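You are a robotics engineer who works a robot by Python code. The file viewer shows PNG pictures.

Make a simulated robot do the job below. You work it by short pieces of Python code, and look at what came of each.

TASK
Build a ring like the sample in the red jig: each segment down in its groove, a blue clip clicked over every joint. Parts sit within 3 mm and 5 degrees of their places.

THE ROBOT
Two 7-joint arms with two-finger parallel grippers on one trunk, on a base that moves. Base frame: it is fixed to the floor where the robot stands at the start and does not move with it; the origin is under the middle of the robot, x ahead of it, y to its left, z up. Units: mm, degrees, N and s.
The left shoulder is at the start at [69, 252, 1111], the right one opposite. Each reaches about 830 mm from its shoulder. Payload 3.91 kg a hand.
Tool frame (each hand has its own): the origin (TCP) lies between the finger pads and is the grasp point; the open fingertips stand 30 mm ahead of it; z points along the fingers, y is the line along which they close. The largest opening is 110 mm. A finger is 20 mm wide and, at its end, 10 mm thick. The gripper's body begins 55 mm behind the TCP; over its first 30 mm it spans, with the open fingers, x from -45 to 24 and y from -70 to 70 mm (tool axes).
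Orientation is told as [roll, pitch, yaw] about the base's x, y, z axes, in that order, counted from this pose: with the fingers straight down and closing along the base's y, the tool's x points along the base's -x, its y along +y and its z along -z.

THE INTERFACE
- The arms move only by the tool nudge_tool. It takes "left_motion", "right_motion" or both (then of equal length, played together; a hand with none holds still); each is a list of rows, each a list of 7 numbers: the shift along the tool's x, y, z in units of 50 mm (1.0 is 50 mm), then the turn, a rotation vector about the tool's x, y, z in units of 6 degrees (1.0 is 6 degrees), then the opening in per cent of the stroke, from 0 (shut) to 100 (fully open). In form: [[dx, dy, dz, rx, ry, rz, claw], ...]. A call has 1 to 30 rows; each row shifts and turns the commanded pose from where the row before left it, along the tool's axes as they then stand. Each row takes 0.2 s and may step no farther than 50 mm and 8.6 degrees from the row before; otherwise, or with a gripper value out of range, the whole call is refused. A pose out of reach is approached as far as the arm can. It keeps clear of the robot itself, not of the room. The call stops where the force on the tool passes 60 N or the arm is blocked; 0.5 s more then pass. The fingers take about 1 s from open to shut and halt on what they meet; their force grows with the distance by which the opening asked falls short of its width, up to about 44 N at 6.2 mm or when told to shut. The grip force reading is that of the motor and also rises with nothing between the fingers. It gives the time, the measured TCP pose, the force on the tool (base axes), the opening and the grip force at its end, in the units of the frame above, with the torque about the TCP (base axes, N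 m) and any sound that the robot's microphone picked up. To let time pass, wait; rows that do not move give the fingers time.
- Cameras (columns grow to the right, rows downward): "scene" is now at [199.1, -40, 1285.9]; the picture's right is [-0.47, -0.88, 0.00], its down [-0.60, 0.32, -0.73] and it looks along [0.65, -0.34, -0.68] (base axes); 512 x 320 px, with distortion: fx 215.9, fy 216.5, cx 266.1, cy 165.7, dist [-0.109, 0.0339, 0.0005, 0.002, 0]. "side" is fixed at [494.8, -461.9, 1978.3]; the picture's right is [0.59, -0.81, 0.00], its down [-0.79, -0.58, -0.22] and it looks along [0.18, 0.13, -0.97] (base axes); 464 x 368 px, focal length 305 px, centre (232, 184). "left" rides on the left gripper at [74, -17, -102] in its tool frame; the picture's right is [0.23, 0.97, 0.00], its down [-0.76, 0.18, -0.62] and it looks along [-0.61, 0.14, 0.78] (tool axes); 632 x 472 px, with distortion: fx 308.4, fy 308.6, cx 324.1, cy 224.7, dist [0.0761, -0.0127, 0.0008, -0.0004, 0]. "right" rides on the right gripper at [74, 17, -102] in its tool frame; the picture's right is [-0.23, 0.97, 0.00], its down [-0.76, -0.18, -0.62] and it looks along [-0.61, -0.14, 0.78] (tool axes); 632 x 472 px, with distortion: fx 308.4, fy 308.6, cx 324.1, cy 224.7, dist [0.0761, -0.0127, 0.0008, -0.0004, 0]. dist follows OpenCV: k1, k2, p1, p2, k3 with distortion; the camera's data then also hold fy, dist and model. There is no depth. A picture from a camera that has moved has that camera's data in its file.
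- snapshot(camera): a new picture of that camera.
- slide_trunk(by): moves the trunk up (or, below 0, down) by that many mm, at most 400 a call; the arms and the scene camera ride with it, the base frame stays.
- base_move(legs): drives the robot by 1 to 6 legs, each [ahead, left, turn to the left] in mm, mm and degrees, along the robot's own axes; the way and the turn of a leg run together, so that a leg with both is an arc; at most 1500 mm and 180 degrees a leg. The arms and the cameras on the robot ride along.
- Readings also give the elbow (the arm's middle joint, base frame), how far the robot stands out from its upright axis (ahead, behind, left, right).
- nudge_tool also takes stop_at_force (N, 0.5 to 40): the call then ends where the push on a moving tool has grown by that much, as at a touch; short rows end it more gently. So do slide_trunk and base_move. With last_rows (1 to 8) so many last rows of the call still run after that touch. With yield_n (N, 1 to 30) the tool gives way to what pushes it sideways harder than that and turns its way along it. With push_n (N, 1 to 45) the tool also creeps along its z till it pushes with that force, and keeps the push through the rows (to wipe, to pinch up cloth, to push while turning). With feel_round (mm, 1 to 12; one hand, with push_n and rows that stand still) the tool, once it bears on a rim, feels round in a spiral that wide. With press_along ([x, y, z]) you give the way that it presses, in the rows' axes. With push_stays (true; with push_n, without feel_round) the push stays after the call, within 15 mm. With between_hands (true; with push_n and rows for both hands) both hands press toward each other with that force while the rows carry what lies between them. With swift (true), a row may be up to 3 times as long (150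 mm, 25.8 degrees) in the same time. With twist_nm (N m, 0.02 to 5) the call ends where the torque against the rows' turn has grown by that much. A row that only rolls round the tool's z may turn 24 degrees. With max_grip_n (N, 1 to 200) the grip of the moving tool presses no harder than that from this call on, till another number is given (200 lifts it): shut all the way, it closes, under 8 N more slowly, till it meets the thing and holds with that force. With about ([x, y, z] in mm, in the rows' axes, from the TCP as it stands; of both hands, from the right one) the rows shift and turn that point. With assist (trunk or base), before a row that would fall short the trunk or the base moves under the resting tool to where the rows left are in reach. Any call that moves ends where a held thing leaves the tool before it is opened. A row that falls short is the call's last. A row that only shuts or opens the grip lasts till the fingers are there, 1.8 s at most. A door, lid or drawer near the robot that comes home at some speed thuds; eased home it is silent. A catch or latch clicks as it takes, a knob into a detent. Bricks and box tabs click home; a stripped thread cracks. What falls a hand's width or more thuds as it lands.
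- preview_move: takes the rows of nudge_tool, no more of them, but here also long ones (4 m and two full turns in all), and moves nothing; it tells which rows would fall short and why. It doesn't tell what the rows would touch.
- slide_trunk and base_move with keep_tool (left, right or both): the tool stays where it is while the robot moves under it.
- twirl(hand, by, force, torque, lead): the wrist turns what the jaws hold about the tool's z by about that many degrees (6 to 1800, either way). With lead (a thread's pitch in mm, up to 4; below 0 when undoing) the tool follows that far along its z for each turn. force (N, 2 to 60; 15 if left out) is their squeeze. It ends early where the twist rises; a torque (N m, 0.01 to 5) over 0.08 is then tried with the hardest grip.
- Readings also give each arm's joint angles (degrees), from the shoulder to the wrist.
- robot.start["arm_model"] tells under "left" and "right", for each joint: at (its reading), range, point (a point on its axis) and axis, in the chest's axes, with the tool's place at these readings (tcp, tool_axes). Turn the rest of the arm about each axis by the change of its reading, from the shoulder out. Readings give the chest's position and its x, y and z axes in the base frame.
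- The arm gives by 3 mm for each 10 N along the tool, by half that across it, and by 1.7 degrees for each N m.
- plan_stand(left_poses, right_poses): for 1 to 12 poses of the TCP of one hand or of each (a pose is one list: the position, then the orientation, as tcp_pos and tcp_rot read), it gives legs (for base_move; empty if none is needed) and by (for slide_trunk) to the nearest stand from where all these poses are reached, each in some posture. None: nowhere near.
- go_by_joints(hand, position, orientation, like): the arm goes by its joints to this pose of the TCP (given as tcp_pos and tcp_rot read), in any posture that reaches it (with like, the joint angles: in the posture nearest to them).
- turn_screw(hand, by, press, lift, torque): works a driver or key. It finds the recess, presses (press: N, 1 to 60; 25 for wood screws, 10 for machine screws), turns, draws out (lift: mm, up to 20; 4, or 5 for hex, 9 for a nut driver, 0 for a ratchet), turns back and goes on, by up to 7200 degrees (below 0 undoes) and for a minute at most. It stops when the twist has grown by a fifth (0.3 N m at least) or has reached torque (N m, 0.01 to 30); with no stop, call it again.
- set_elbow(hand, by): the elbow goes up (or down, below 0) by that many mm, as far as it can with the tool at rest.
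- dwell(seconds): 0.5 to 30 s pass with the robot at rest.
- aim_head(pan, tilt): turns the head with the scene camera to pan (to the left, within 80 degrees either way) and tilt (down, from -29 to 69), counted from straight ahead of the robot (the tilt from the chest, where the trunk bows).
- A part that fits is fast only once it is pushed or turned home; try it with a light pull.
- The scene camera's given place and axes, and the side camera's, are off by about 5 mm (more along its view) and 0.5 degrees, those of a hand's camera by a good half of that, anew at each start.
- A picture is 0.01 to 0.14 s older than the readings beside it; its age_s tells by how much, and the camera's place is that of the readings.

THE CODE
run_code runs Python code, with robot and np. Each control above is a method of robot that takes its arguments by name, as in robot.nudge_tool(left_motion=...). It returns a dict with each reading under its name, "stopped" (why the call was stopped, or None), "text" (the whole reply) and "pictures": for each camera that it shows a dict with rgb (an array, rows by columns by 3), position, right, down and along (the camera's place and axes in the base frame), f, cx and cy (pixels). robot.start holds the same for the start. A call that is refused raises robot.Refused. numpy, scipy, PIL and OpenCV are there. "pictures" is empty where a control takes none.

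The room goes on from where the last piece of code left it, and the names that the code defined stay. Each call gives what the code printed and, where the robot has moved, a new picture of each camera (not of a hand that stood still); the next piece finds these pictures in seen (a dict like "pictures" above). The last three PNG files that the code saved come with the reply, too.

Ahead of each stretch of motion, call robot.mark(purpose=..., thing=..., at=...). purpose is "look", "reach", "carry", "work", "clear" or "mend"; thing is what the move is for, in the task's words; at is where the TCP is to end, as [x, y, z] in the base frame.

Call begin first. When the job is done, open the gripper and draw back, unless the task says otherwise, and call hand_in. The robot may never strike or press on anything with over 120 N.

Request:
begin()

```text
The code runs in /workdir/runs/start0.
time_s: 0.0
left_tcp_pos: [408.5, 138.9, 1042.6]
left_tcp_rot: [0.0, 0.0, 0.0]
left_contact_force: [0.4, -0.1, -0.6]
left_ft_torque: [0.01, 0.01, -0.03]
left_width: 110.1
left_grip_force: 0.1
left_joint angles: [143.1, 38.7, -95.5, 118.9, 111.1, -89.5, 79.3]
left_elbow: [326.0, 434.5, 1222.2]
right_tcp_pos: [267.3, -133.2, 1143.4]
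right_tcp_rot: [0.0, 0.0, 0.0]
right_contact_force: [-0.1, 0.1, -0.8]
right_ft_torque: [-0.02, 0.01, -0.02]
right_width: 109.9
right_grip_force: 0.1
right_joint angles: [129.4, 27.5, -49.5, 130.9, -50.0, 115.2, -63.9]
right_elbow: [366.5, -386.1, 1183.5]
trunk travel left (down, up): [-376.0, 139.0]
robot x, y, heading: [-1.4, 1.8, 0.0]
stands out: [454.0, 299.0, 502.0, 461.0]
chest position: [51.2, -0.5, 1121.9]
chest axes: [[0.8754, 0.0, -0.4834], [0.0, 1.0, 0.0], [0.4834, 0.0, 0.8754]]
head pan, tilt: [-27.9, 43.1]
at 0 s; pictures: scene, right, left, side
```

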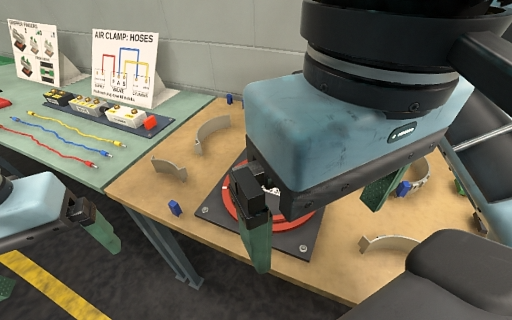

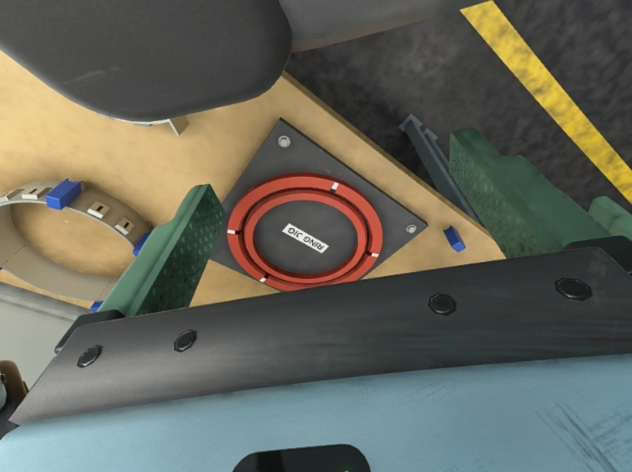

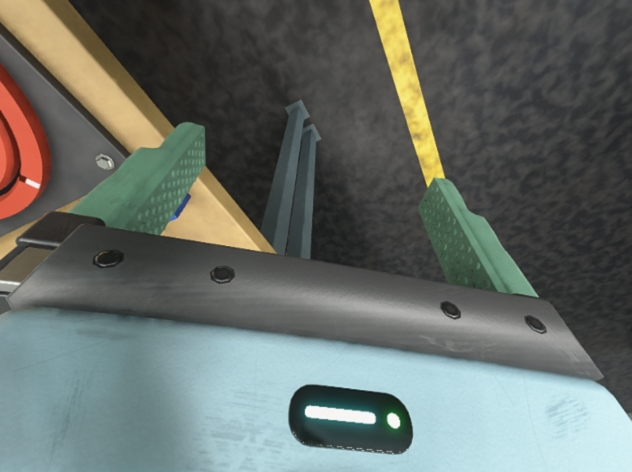

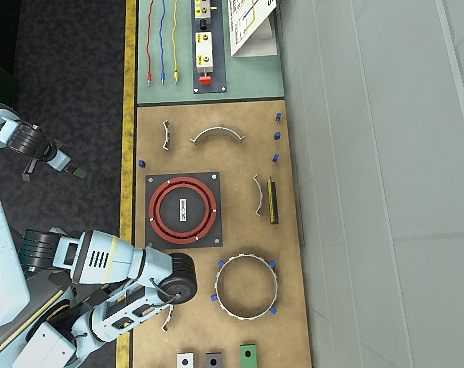

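```python
from PIL import Image
import cv2, os
print(robot.start.keys())
P=robot.start['pictures']
for k,v in P.items():
    print(k,{a:b for a,b in v.items() if a!='rgb'})
def save(img,name,box=None,s=3):
    im=Image.fromarray(img)
    if box: im=im.crop(box)
    im=im.resize((int(im.width*s),int(im.height*s)),Image.BICUBIC)
    im.save(name)
save(P['side']['rgb'],'a.png',(120,90,320,368),5)
save(P['scene']['rgb'],'b.png',None,3)
save(P['right']['rgb'],'c.png',(0,80,480,340),3)
print(robot.start['arm_model'])
print(os.getcwd())
```

```text
dict_keys(['stopped', 'text', 'time_s', 'left_tcp_pos', 'left_tcp_rot', 'left_contact_force', 'left_ft_torque', 'left_width', 'left_grip_force', 'left_joint angles', 'left_elbow', 'right_tcp_pos', 'right_tcp_rot', 'right_contact_force', 'right_ft_torque', 'right_width', 'right_grip_force', 'right_joint angles', 'right_elbow', 'trunk travel left (down, up)', 'robot x, y, heading', 'stands out', 'chest position', 'chest axes', 'head pan, tilt', 'pictures', 'arm_model'])
scene {'position': array([ 199.1,  -40. , 1285.9]), 'right': array([-0.4683, -0.8836,  0.    ]), 'down': array([-0.6032,  0.3197, -0.7307]), 'along': array([ 0.6457, -0.3422, -0.6827]), 'f': 215.9, 'cx': 266.1, 'cy': 165.7, 'fy': 216.5, 'dist': array([-0.109 ,  0.0339,  0.0005,  0.002 ,  0.    ]), 'model': 'radial', 'age_s': 0.042}
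right {'position': array([ 192.5, -116.5, 1246.8]), 'right': array([ 2.253e-01,  9.743e-01, -4.000e-04]), 'down': array([ 0.7615, -0.1759,  0.6238]), 'along': array([ 0.6077, -0.1409, -0.7816]), 'f': 308.4, 'cx': 324.1, 'cy': 224.7, 'fy': 308.6, 'dist': array([ 0.0761, -0.0127,  0.0008, -0.0004,  0.    ]), 'model': 'radial', 'age_s': 0.045}
left {'position': array([ 334.9,  121.6, 1142.6]), 'right': array([-0.23  ,  0.9732, -0.0011]), 'down': array([0.7606, 0.1805, 0.6237]), 'along': array([ 0.6072,  0.1426, -0.7816]), 'f': 308.4, 'cx': 324.1, 'cy': 224.7, 'fy': 308.6, 'dist': array([ 0.0761, -0.0127,  0.0008, -0.0004,  0.    ]), 'model': 'radial', 'age_s': 0.042}
side {'position': array([ 494.8, -461.9, 1978.3]), 'right': array([ 0.5911, -0.8066,  0.    ]), 'down': array([-0.7861, -0.5761, -0.2241]), 'along': array([ 0.1807,  0.1325, -0.9746]), 'f': 305.3, 'cx': 232.0, 'cy': 184.0, 'age_s': 0.037}
{'left': {'at': [143.07, 38.66, -95.53, 118.89, 111.1, -89.47, 79.31], 'range': [[-66.0, 170.0], [-23.0, 147.0], [-147.0, 147.0], [2.0, 144.0], [-164.0, 164.0], [-115.0, 115.0], [-172.0, 172.0]], 'point': [[20.0, 182.0, 0.0], [20.0, 252.0, 0.0], [66.8, 314.4, 62.3], [189.7, 436.6, 220.9], [225.0, 345.1, 251.8], [260.1, 139.9, 269.1], [286.7, 139.9, 221.0]], 'axis': [[0.0, -1.0, 0.0], [-0.7994, 0.0, 0.6009], [-0.4692, -0.6246, -0.6242], [0.7595, 0.0752, -0.6462], [-0.1678, 0.9823, -0.0829], [-0.8598, -0.187, -0.4752], [-0.4838, 0.0006, 0.8752]], 'slides': [False, False, False, False, False, False, False], 'tcp': [352.0, 139.8, 102.9], 'tool_axes': [[-0.8752, -0.0016, -0.4838], [-0.0011, 1.0, -0.0013], [0.4838, -0.0006, -0.8752]]}, 'right': {'at': [129.43, 27.55, -49.49, 130.9, -49.97, 115.16, -63.87], 'range': [[-66.0, 170.0], [-23.0, 147.0], [-147.0, 147.0], [2.0, 144.0], [-164.0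, 164.0], [-115.0, 115.0], [-172.0, 172.0]], 'point': [[20.0, -182.0, 0.0], [20.0, -252.0, 0.0], [88.4, -298.2, 56.2], [243.7, -385.7, 209.2], [201.9, -303.1, 253.8], [86.0, -133.4, 291.3], [112.6, -133.4, 243.2]], 'axis': [[0.0, -1.0, 0.0], [0.6352, 0.0, -0.7724], [0.6848, -0.4625, 0.5632], [-0.715, -0.5759, 0.3964], [-0.5549, 0.8124, 0.1794], [-0.7856, -0.4407, -0.4344], [0.4838, 0.0003, -0.8752]], 'slides': [False, False, False, False, False, False, False], 'tcp': [177.9, -133.3, 125.0], 'tool_axes': [[-0.8752, -0.0002, -0.4838], [-0.0003, 1.0, 0.0002], [0.4838, 0.0003, -0.8752]]}}
/workdir/runs/start0
at 0 s; pictures: a.png, b.png, c.png
```

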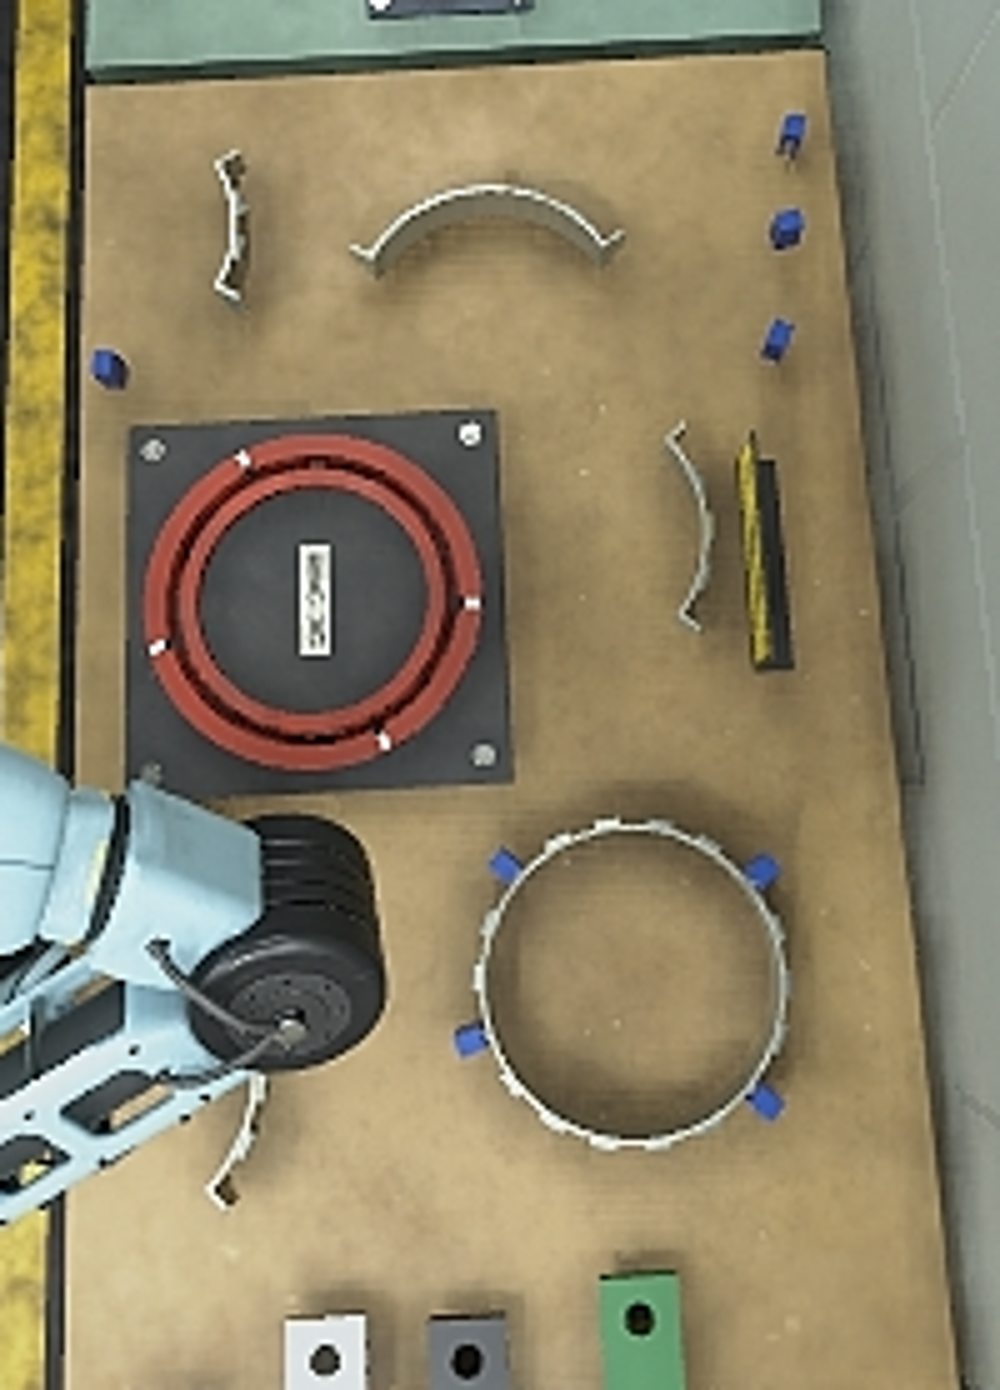

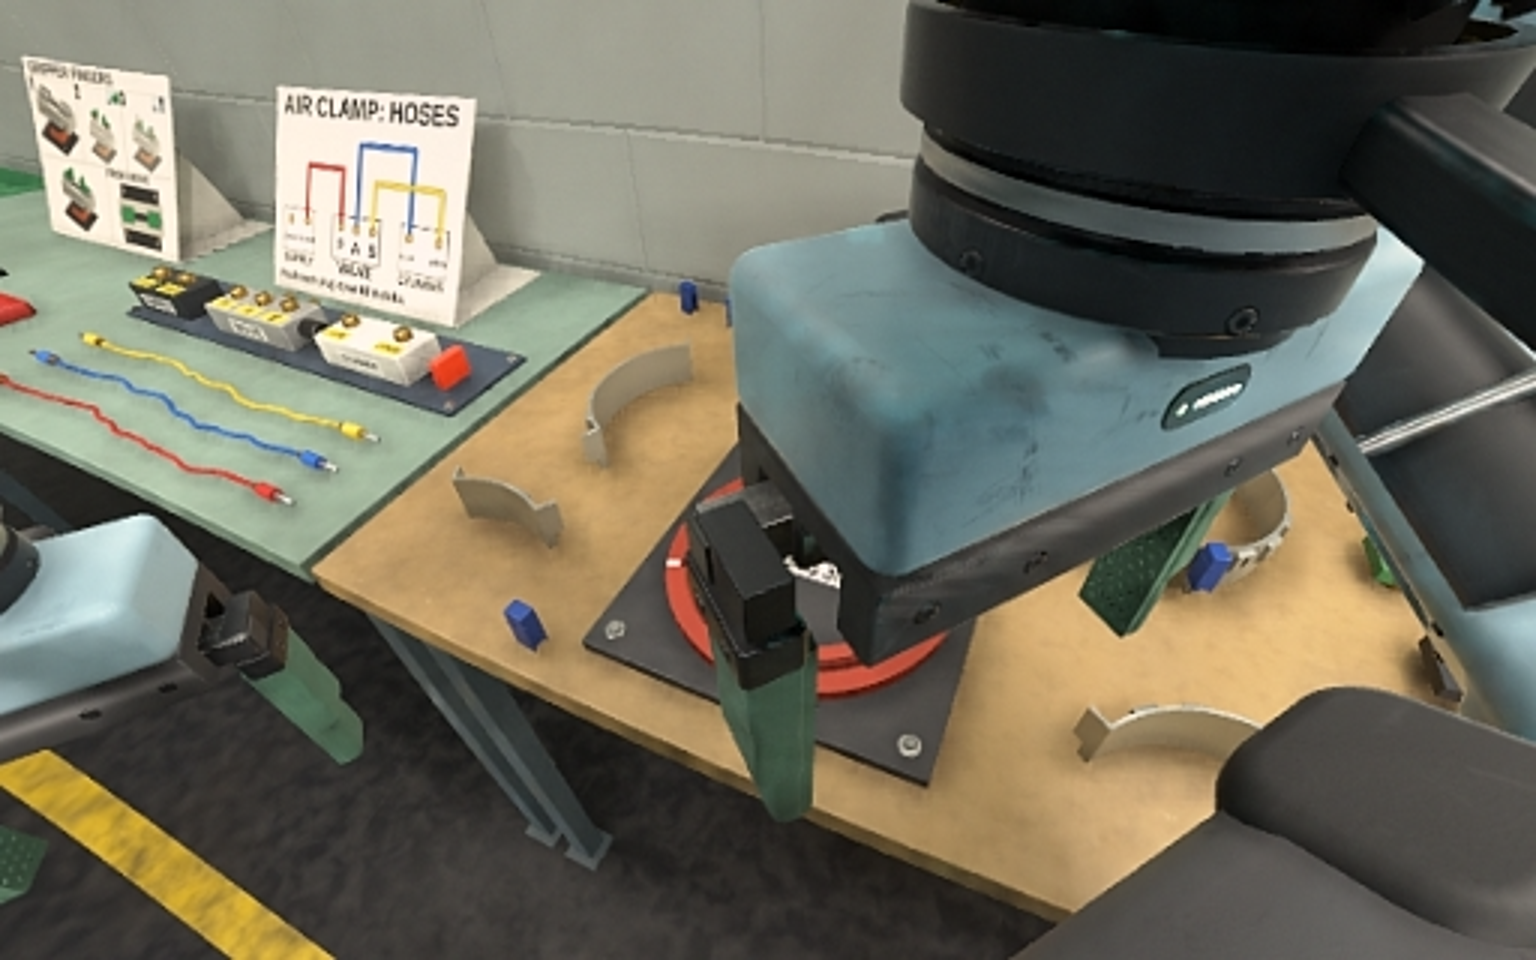

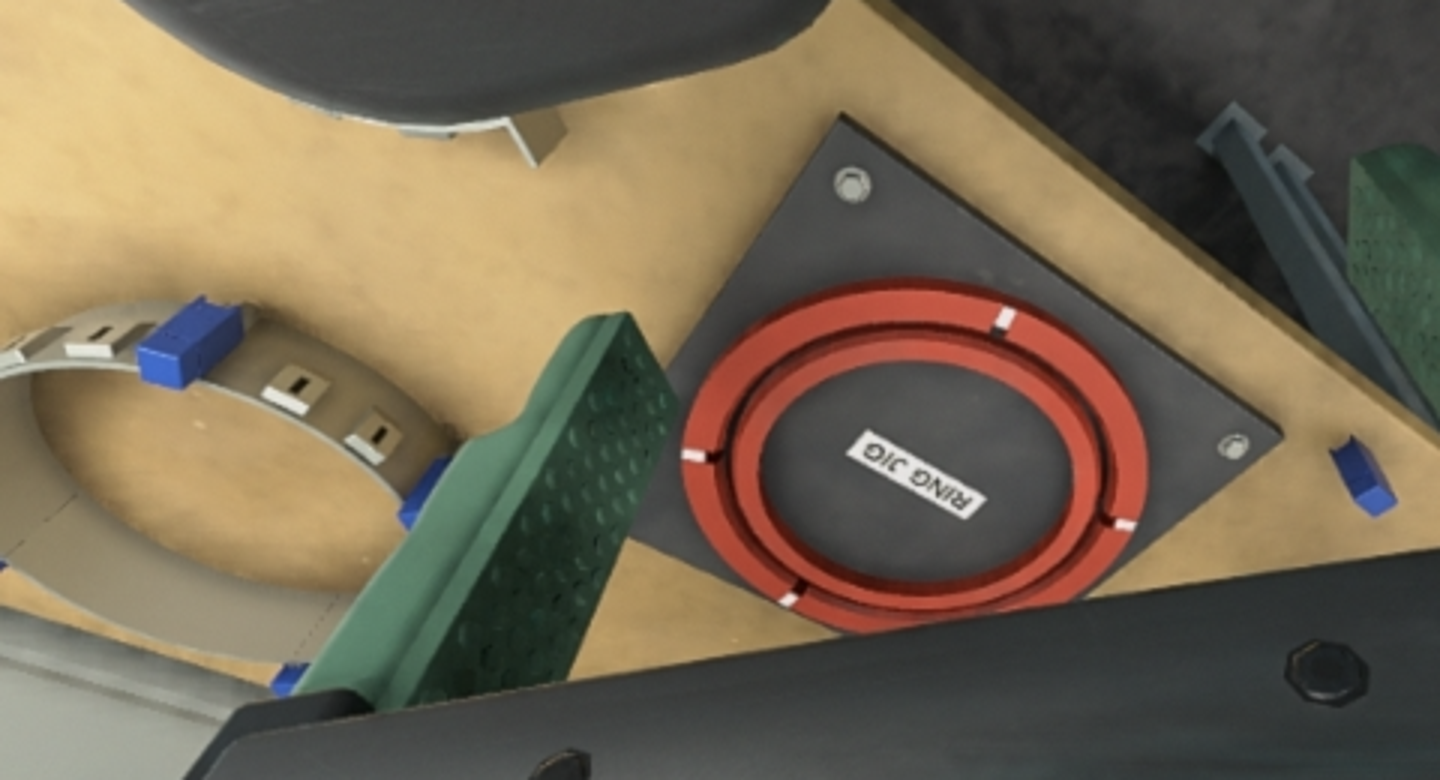

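```python
from scipy.spatial.transform import Rotation as Rot
from scipy.optimize import least_squares
np.set_printoptions(precision=2,suppress=True,linewidth=150)
def Kof(c): return np.array([[c['f'],0,c['cx']],[0,c.get('fy',c['f']),c['cy']],[0,0,1.]])
def Rof(c): return np.array([c['right'],c['down'],c['along']],float)
def ray(c,u,v):
    d=c.get('dist',None)
    p=cv2.undistortPointsIter(np.array([[[u,v]]],float),Kof(c),np.zeros(5) if d is None else np.array(d,float),None,None,(cv2.TERM_CRITERIA_COUNT|cv2.TERM_CRITERIA_EPS,50,1e-8))[0,0]
    r=Rof(c).T@np.array([p[0],p[1],1]); return r/np.linalg.norm(r)
def proj(c,X):
    X=np.atleast_2d(np.array(X,float)); Xc=(X-c['position'])@Rof(c).T
    d=c.get('dist',None)
    p,_=cv2.projectPoints(Xc,np.zeros(3),np.zeros(3),Kof(c),np.zeros(5) if d is None else np.array(d,float))
    return p[:,0]
def onz(c,u,v,z):
    r=ray(c,u,v); o=np.array(c['position']); return o+r*(z-o[2])/r[2]
def tri(obs):
    A=np.zeros((3,3));b=np.zeros(3)
    for c,u,v in obs:
        r=ray(c,u,v);M=np.eye(3)-np.outer(r,r);A+=M;b+=M@c['position']
    X=np.linalg.solve(A,b)
    return X,[ (proj(c,X)[0]-[u,v]).round(1) for c,u,v in obs]
S=lambda x,y:(P['side'],120+(x+.5)/5-.5,90+(y+.5)/5-.5)
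C=lambda x,y:(P['scene'],(x+.5)/3-.5,(y+.5)/3-.5)
Rr=lambda x,y:(P['right'],(x+.5)/3-.5,80+(y+.5)/3-.5)
L=lambda x,y:(P['left'],x,y)
print('bolt near-left',tri([S(153,450),C(614,629),Rr(1233,446),L(104,161)]))
print('bolt near-right',tri([S(152,772),C(909,744),Rr(852,184)]))
print('mark',tri([S(243,459),C(674,563),Rr(1125,524),L(32,183)]))
print('mark',tri([S(157,647),Rr(1005,319)]))
print('mark',tri([S(384,742),Rr(694,455)]))
print('mark',tri([S(472,603),Rr(788,600)]))
print('plate corner',tri([S(131,427),C(585,640),Rr(1283,433)]))
print('table corner',tri([S(87,87),C(313,570)]))
print('clip top',tri([S(107,362),C(518,610),Rr(1380,502)]))
print('clip far top',tri([S(795,123),C(688,286)]))
```

```text
bolt near-left (array([530.95, -52.15, 861.77]), [array([-0.3,  0.6]), array([1.2, 0.9]), array([0.1, 0.3]), array([2.5, 5.4])])
bolt near-right (array([ 347.08, -204.65,  857.95]), [array([0.1, 0.8]), array([-0.1, -0.1]), array([1.9, 1. ])])
mark (array([ 565.18, -115.5 ,  872.43]), [array([-0.1,  0.7]), array([0.5, 1. ]), array([0.1, 0.2]), array([1.6, 4.8])])
mark (array([ 420.78, -152.7 ,  870.81]), [array([0.1, 0.4]), array([0.9, 0.4])])
mark (array([ 463.96, -327.4 ,  873.7 ]), [array([0.1, 0.5]), array([1. , 0.5])])
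mark (array([ 580.84, -318.29,  874.48]), [array([0.1, 0.5]), array([0.9, 0.4])])
plate corner (array([537.42, -24.93, 854.6 ]), [array([0.1, 0.2]), array([-0.2,  1.2]), array([-0. ,  1.9])])
table corner (array([733.87, 186.4 , 853.01]), [array([-0., -0.]), array([ 0.1, -0. ])])
clip top (array([564.88,  12.95, 886.38]), [array([-0.5, -0.5]), array([0.3, 0.7]), array([-1.4,  0.7])])
clip far top (array([1021.45, -298.43,  896.77]), [array([0.2, 0.5]), array([-0.5, -0.1])])
at 0 s; pictures: none, as the robot has not moved
```

```python
U=np.array([0.5911,-0.8066,0]);V=np.array([0.8066,0.5911,0])
def uv(X): return np.array([X@U,X@V,X[2]])
for n,(x,y,z) in dict(jigc=(314,601,862),clip1=(107,362,888),clip2=(795,123,888),clip3=(790,220,888),clip4=(780,333,888),
  segA1=(222,163,888),segA2=(222,290,888),segAm=(237,225,888),segB1=(372,256,888),segB2=(605,245,888),segBm=(490,186,888),segC1=(672,440,888),segC2=(685,614,888),segCm=(710,525,888),segD1=(211,1190,888),segDm=(256,1105,888),samp=(632,980,888),
  sampL=(478,985,888),sampR=(786,980,888),sign1=(750,435,900),sign2=(760,668,900),tabfar=(824,50,852),tabnear=(66,1300,852)).items():
    X=onz(*S(x,y),z); print(n,X,uv(X))
import time
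t=time.time()
r=robot.snapshot(camera='side'); print(r.keys(), r['text'],time.time()-t)
def stack(cam,n=8):
    ims=[];
    for i in range(n):
        c=robot.snapshot(camera=cam)['pictures'][cam]; ims.append(c['rgb'].astype(float))
    c=dict(c); c['rgb']=np.clip(np.mean(ims,0)+.5,0,255).astype(np.uint8); return c
sd0=stack('side'); sc0=stack('scene'); rt0=stack('right'); lf0=stack('left')
save(sd0['rgb'],'a.png',(130,100,300,260),8)
save(rt0['rgb'],'b.png',(0,100,220,330),6)
save(sc0['rgb'],'c.png',(130,80,260,230),8)
print(robot.snapshot(camera='side')['text'])
```

```text
jigc [ 515.29 -220.49  862.  ] [482.44 285.3  862.  ]
clip1 [564.37   9.55 888.  ] [325.9  460.87 888.  ]
clip2 [1026.92 -295.3   888.  ] [845.2  653.76 888.  ]
clip3 [ 958.5  -337.32  888.  ] [838.65 573.73 888.  ]
clip4 [ 879.52 -382.18  888.  ] [828.15 483.52 888.  ]
segA1 [739.05  41.19 888.  ] [403.63 620.47 888.  ]
segA2 [659.02 -23.84 888.  ] [408.77 517.47 888.  ]
segAm [706.33  -0.09 888.  ] [417.58 569.68 888.  ]
segB1 [747.3  -98.33 888.  ] [521.04 544.65 888.  ]
segB2 [ 858.8  -235.51  888.  ] [697.6 553.5 888. ]
segBm [ 845.64 -136.33  888.  ] [609.83 601.51 888.  ]
segC1 [ 764.34 -364.72  888.  ] [745.98 400.93 888.  ]
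segC2 [ 664.79 -446.66  888.  ] [753.23 272.2  888.  ]
segCm [ 728.66 -423.84  888.  ] [772.58 337.21 888.  ]
segD1 [ 166.74 -414.46  888.  ] [ 432.86 -110.49  888.  ]
segDm [ 225.41 -405.42  888.  ] [460.25 -57.83 888.  ]
samp [ 438.89 -561.88  888.  ] [712.64  21.89 888.  ]
sampL [ 374.33 -479.26  888.  ] [607.84  18.64 888.  ]
sampR [ 500.86 -646.44  888.  ] [817.48  21.89 888.  ]
sign1 [ 798.04 -409.47  900.  ] [802.   401.66 900.  ]
sign2 [ 662.92 -511.44  900.  ] [804.37 232.4  900.  ]
tabfar [1111.2  -272.68  852.  ] [876.78 735.11 852.  ]
tabnear [  45.   -377.54  852.  ] [ 331.13 -186.87  852.  ]
dict_keys(['stopped', 'text', 'taken', 'pictures']) taken 0.5872664451599121
taken
at 0 s; pictures: a.png, b.png, c.png
```

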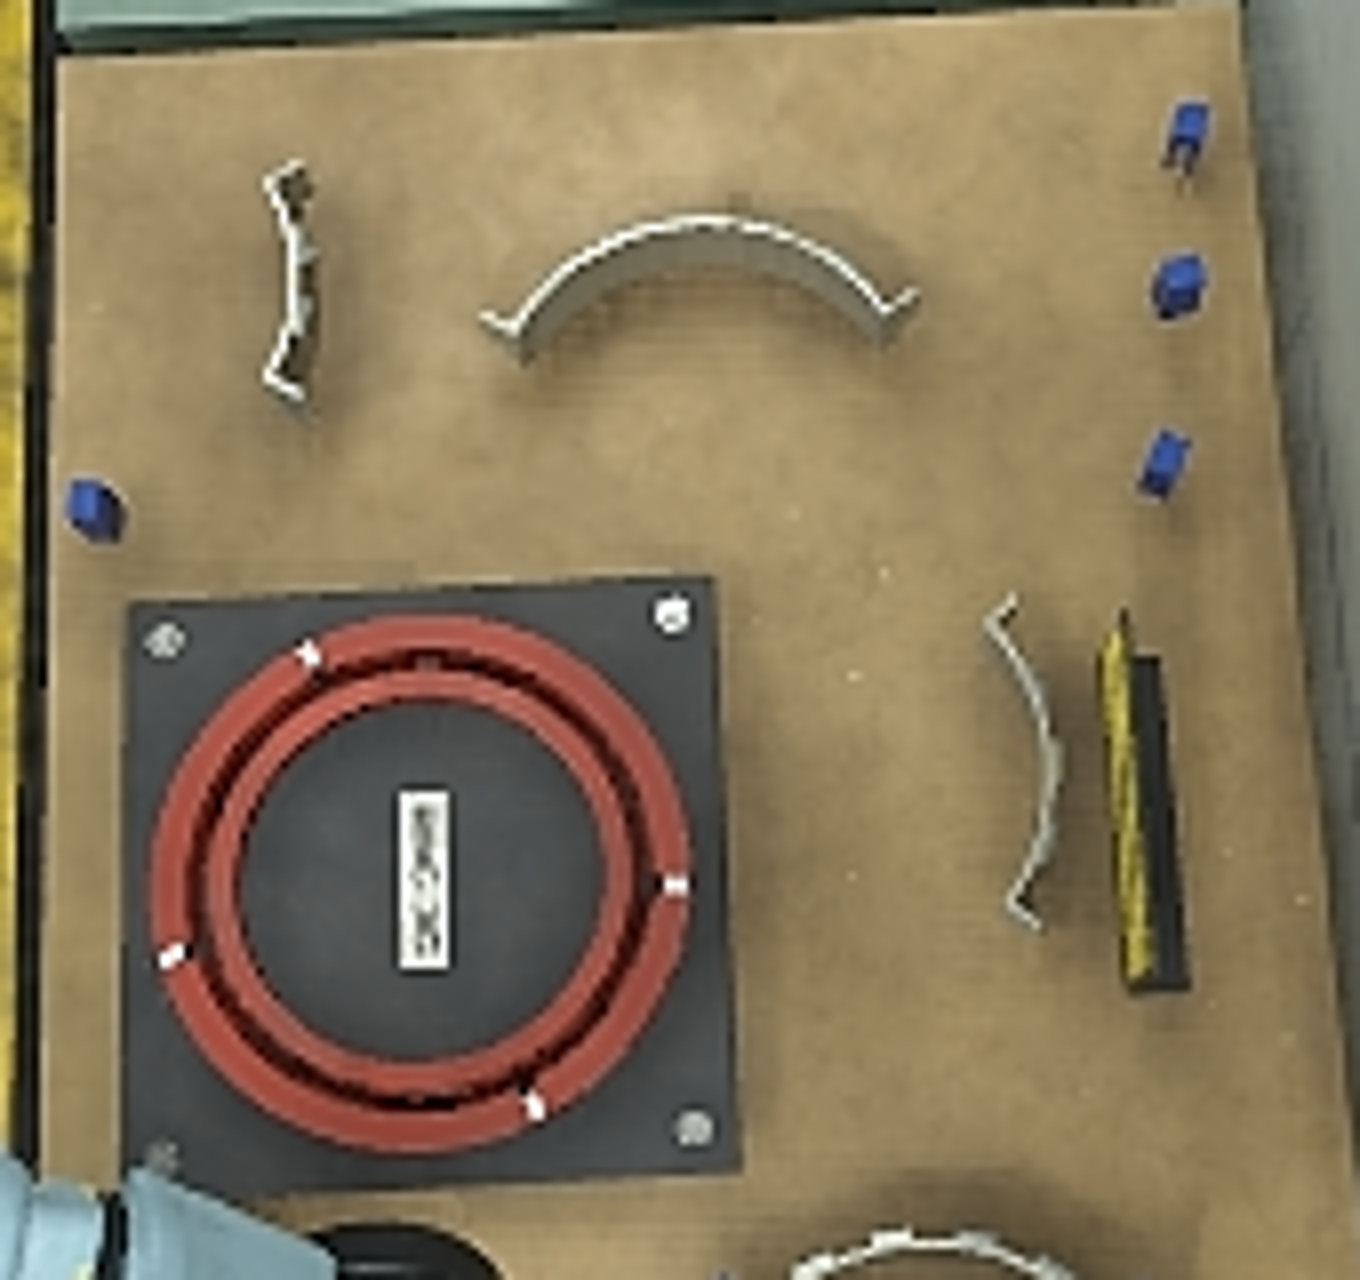

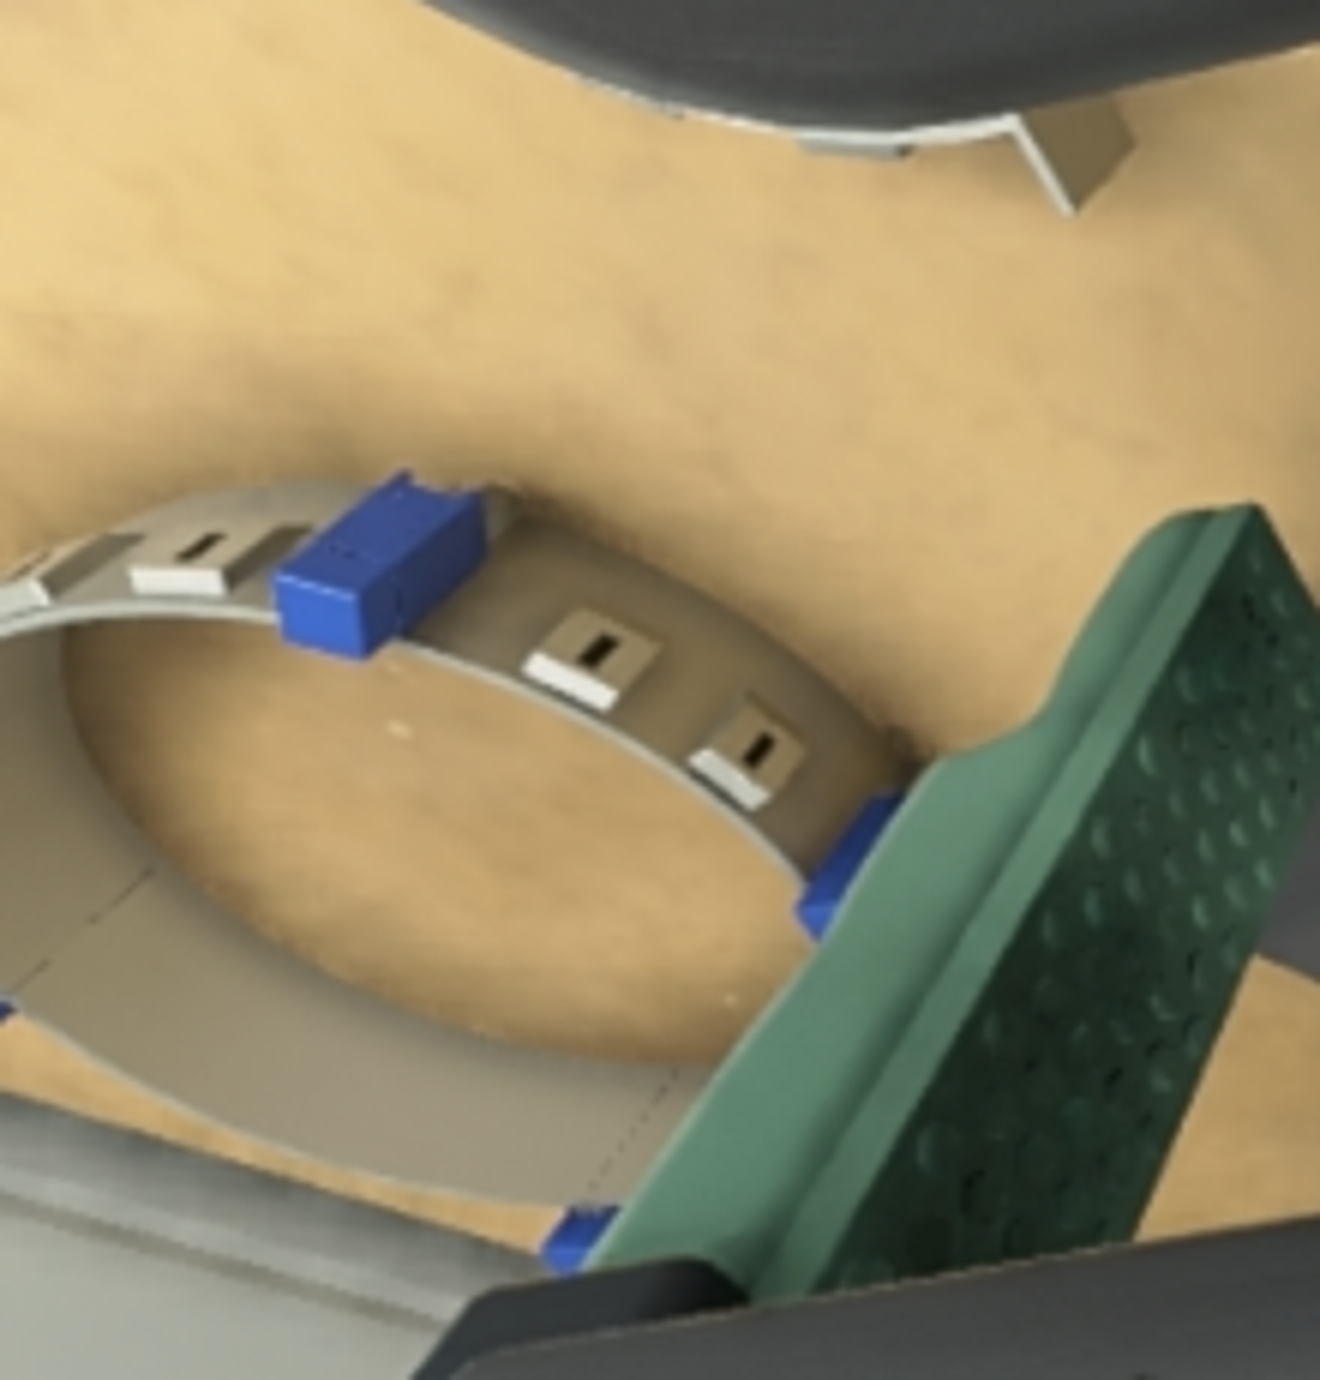

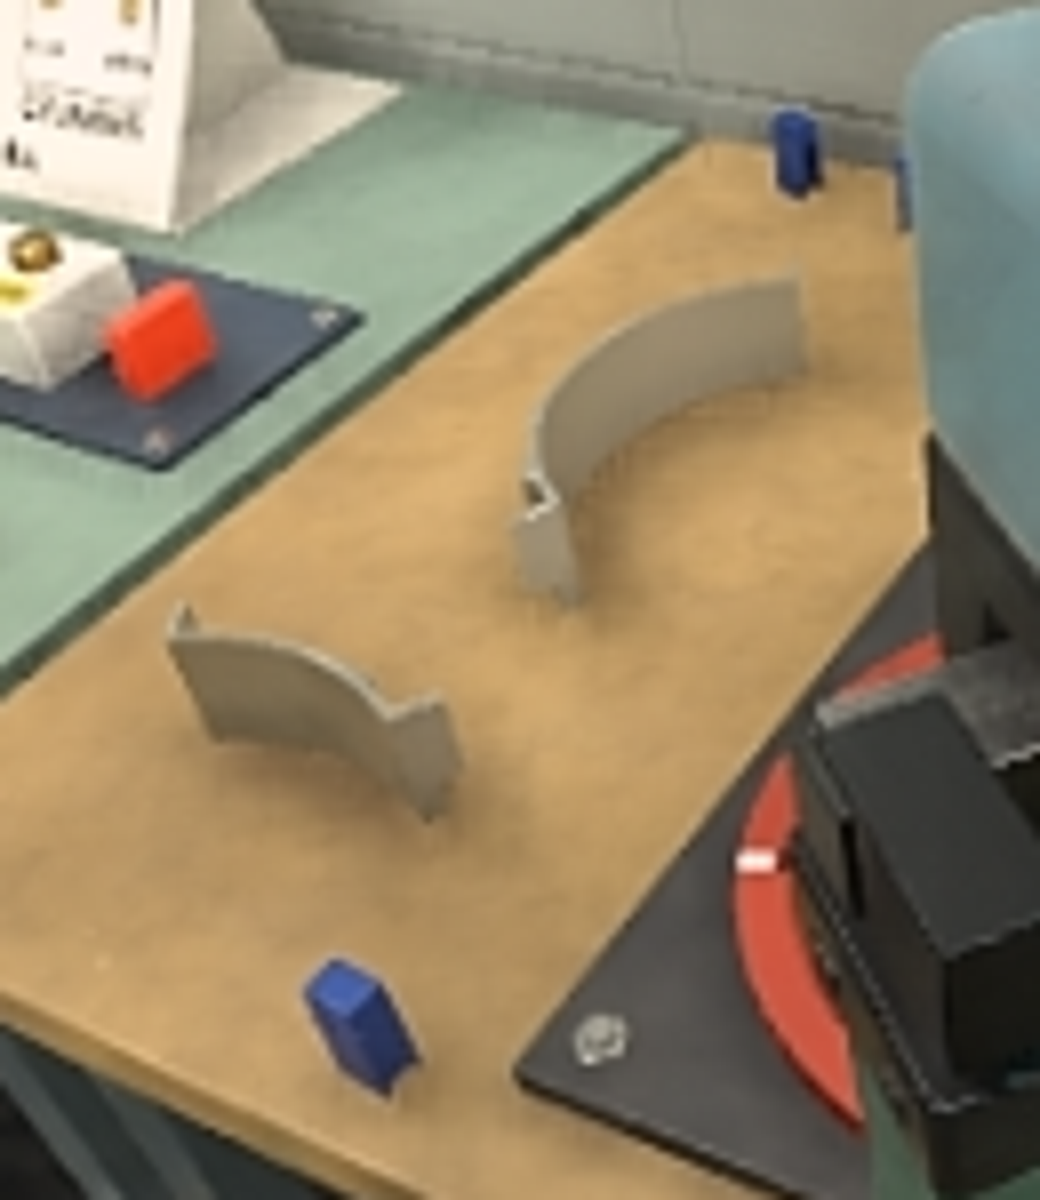

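```python
save(rt0['rgb'],'a.png',(215,160,395,300),8)
save(lf0['rgb'],'b.png',(0,40,220,260),6)
save(rt0['rgb'],'c.png',(430,215,480,265),16)
print(np.abs(rt0['rgb'].astype(int)-P['right']['rgb']).mean())
```

```text
1.1003774672816993
at 0 s; pictures: a.png, b.png, c.png
```

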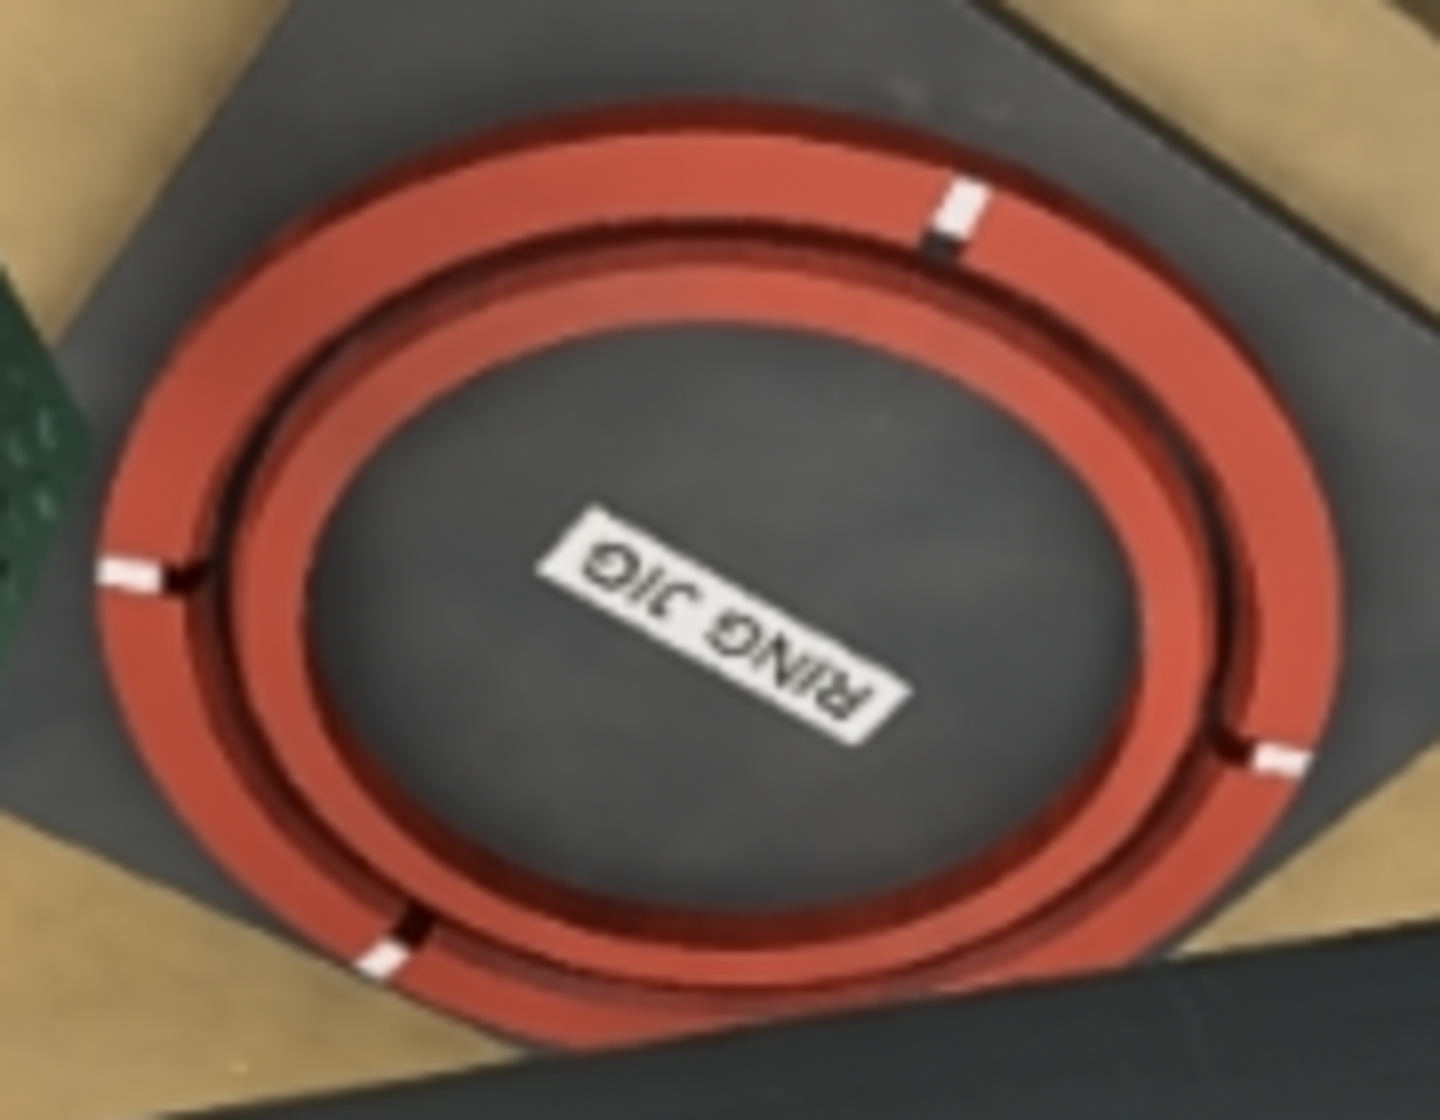

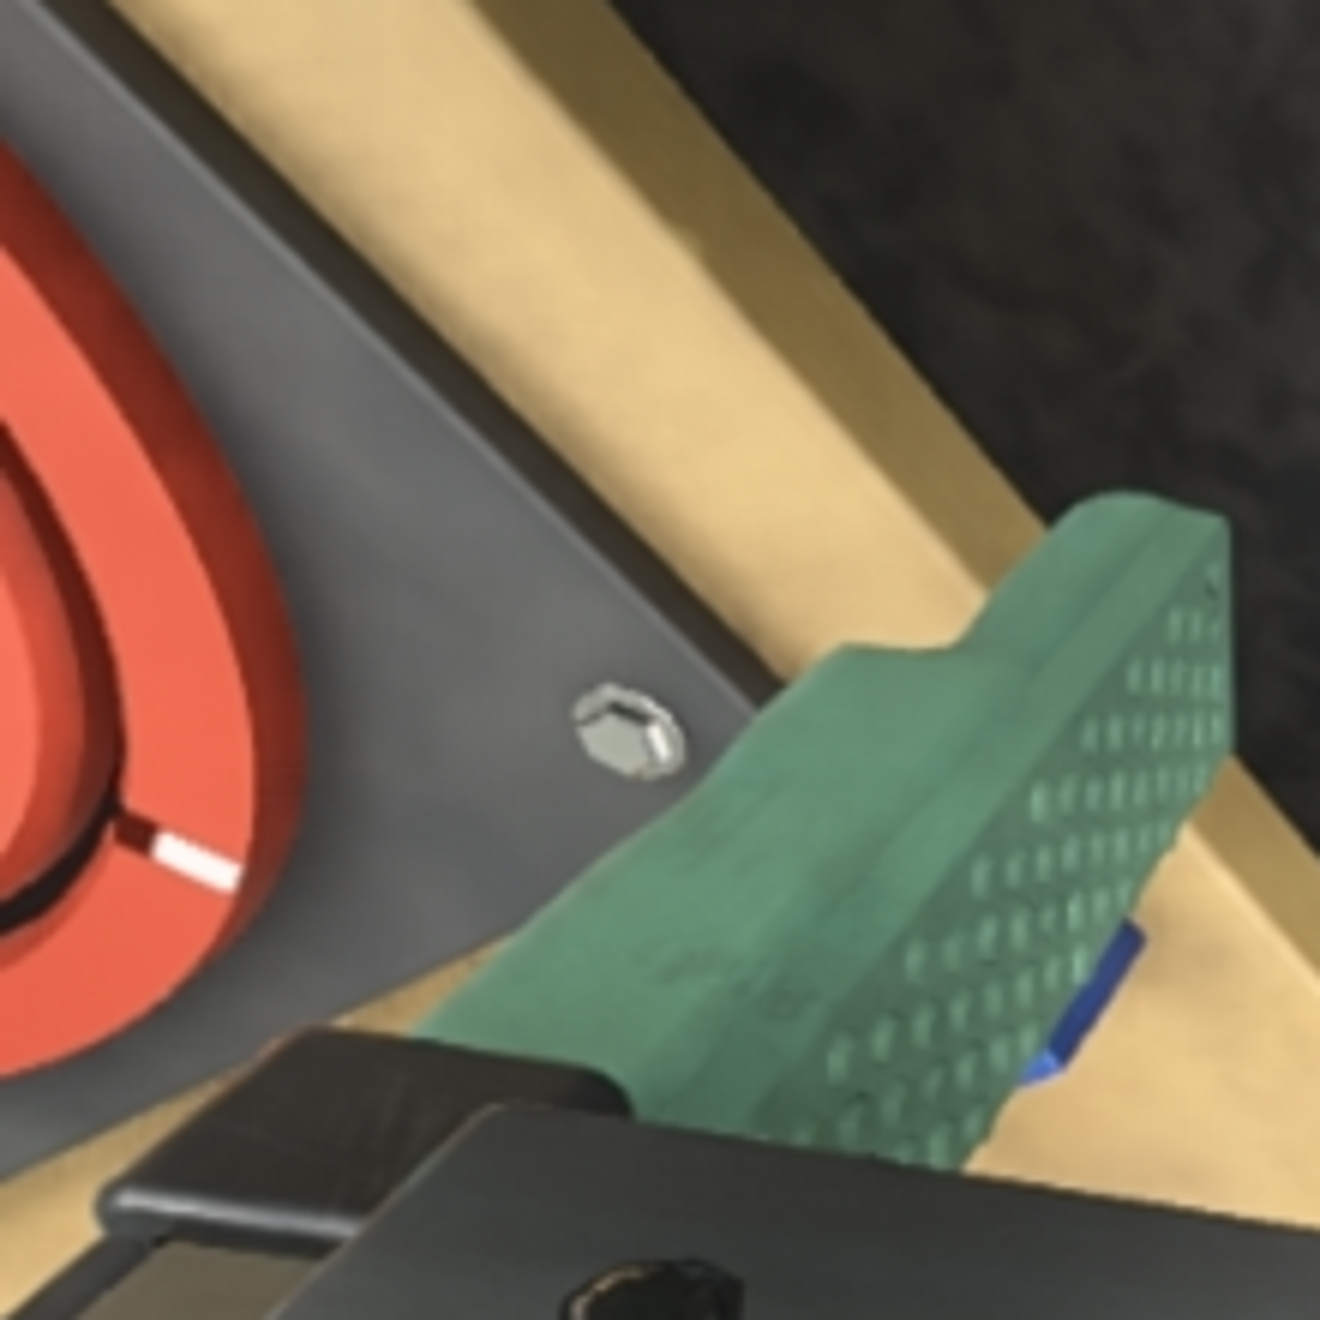

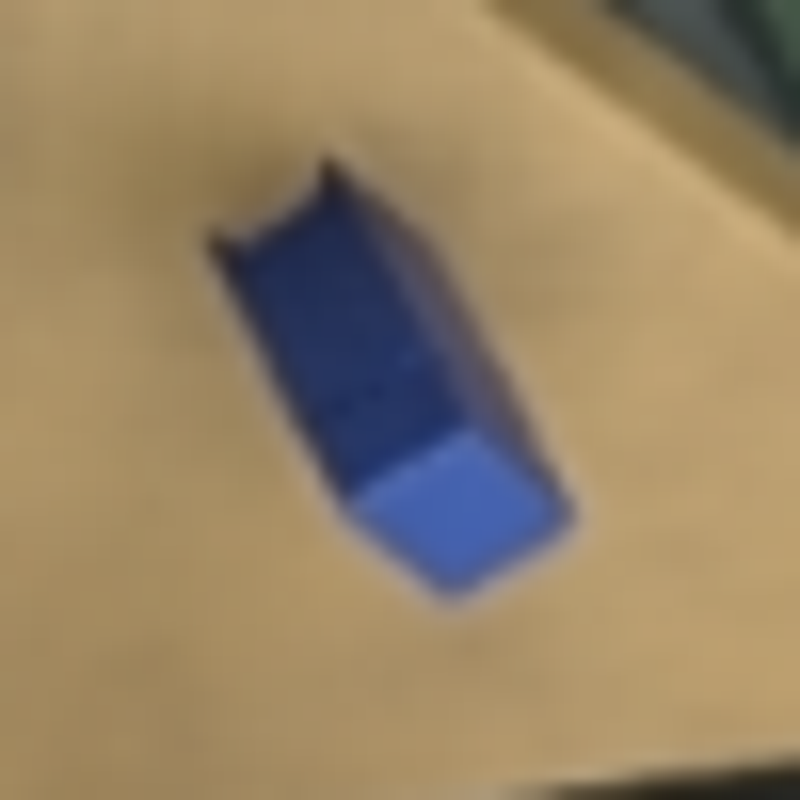

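```python
JC=np.array([515.3,-220.5])
def jp(a,r,z): return [JC[0]+r*np.cos(np.radians(a)),JC[1]+r*np.sin(np.radians(a)),z]
A_=[[706,0,900,0,0,39],jp(-85.7,104,910)+[0,0,4.3]]
B_=[[845,-136,900,0,0,-51],jp(4.3,104,910)+[0,0,-85.7]]
C_=[[729,-424,900,0,0,-140.5],jp(104.3,104,910)+[0,0,14.3]]
D_=[[250,-400,900,0,0,37],jp(194.3,104,910)+[0,0,-75.7]]
K_=[[564,10,910,0,0,0],[1027,-295,910,0,0,20],[958,-337,910,0,0,0],[880,-382,910,0,0,20]]
def ps(**k):
    try:
        r=robot.plan_stand(**k); print(r['text'])
    except robot.Refused as e: print('ref',e)
ps(left_poses=A_+B_+K_,right_poses=C_+D_)
ps(left_poses=A_+B_+K_+C_,right_poses=D_)
ps(left_poses=K_)
ps(right_poses=K_)
ps(left_poses=A_+B_,right_poses=C_+D_)
ps(left_poses=A_)
ps(right_poses=D_)
ps(right_poses=C_)
save(sd0['rgb'],'a.png',None,3)
```

```text
legs: None
by: None
legs: None
by: None
legs: None
by: None
legs: [[525.0, 375.0, 0.0], [0.0, 0.0, 30.0]]
by: -100.0
legs: None
by: None
legs: [[75.0, -150.0, 0.0], [0.0, 0.0, -15.0]]
by: 0.0
legs: []
by: 100.0
legs: [[225.0, -75.0, 0.0]]
by: 100.0
at 0 s; pictures: scene, side, a.png
```

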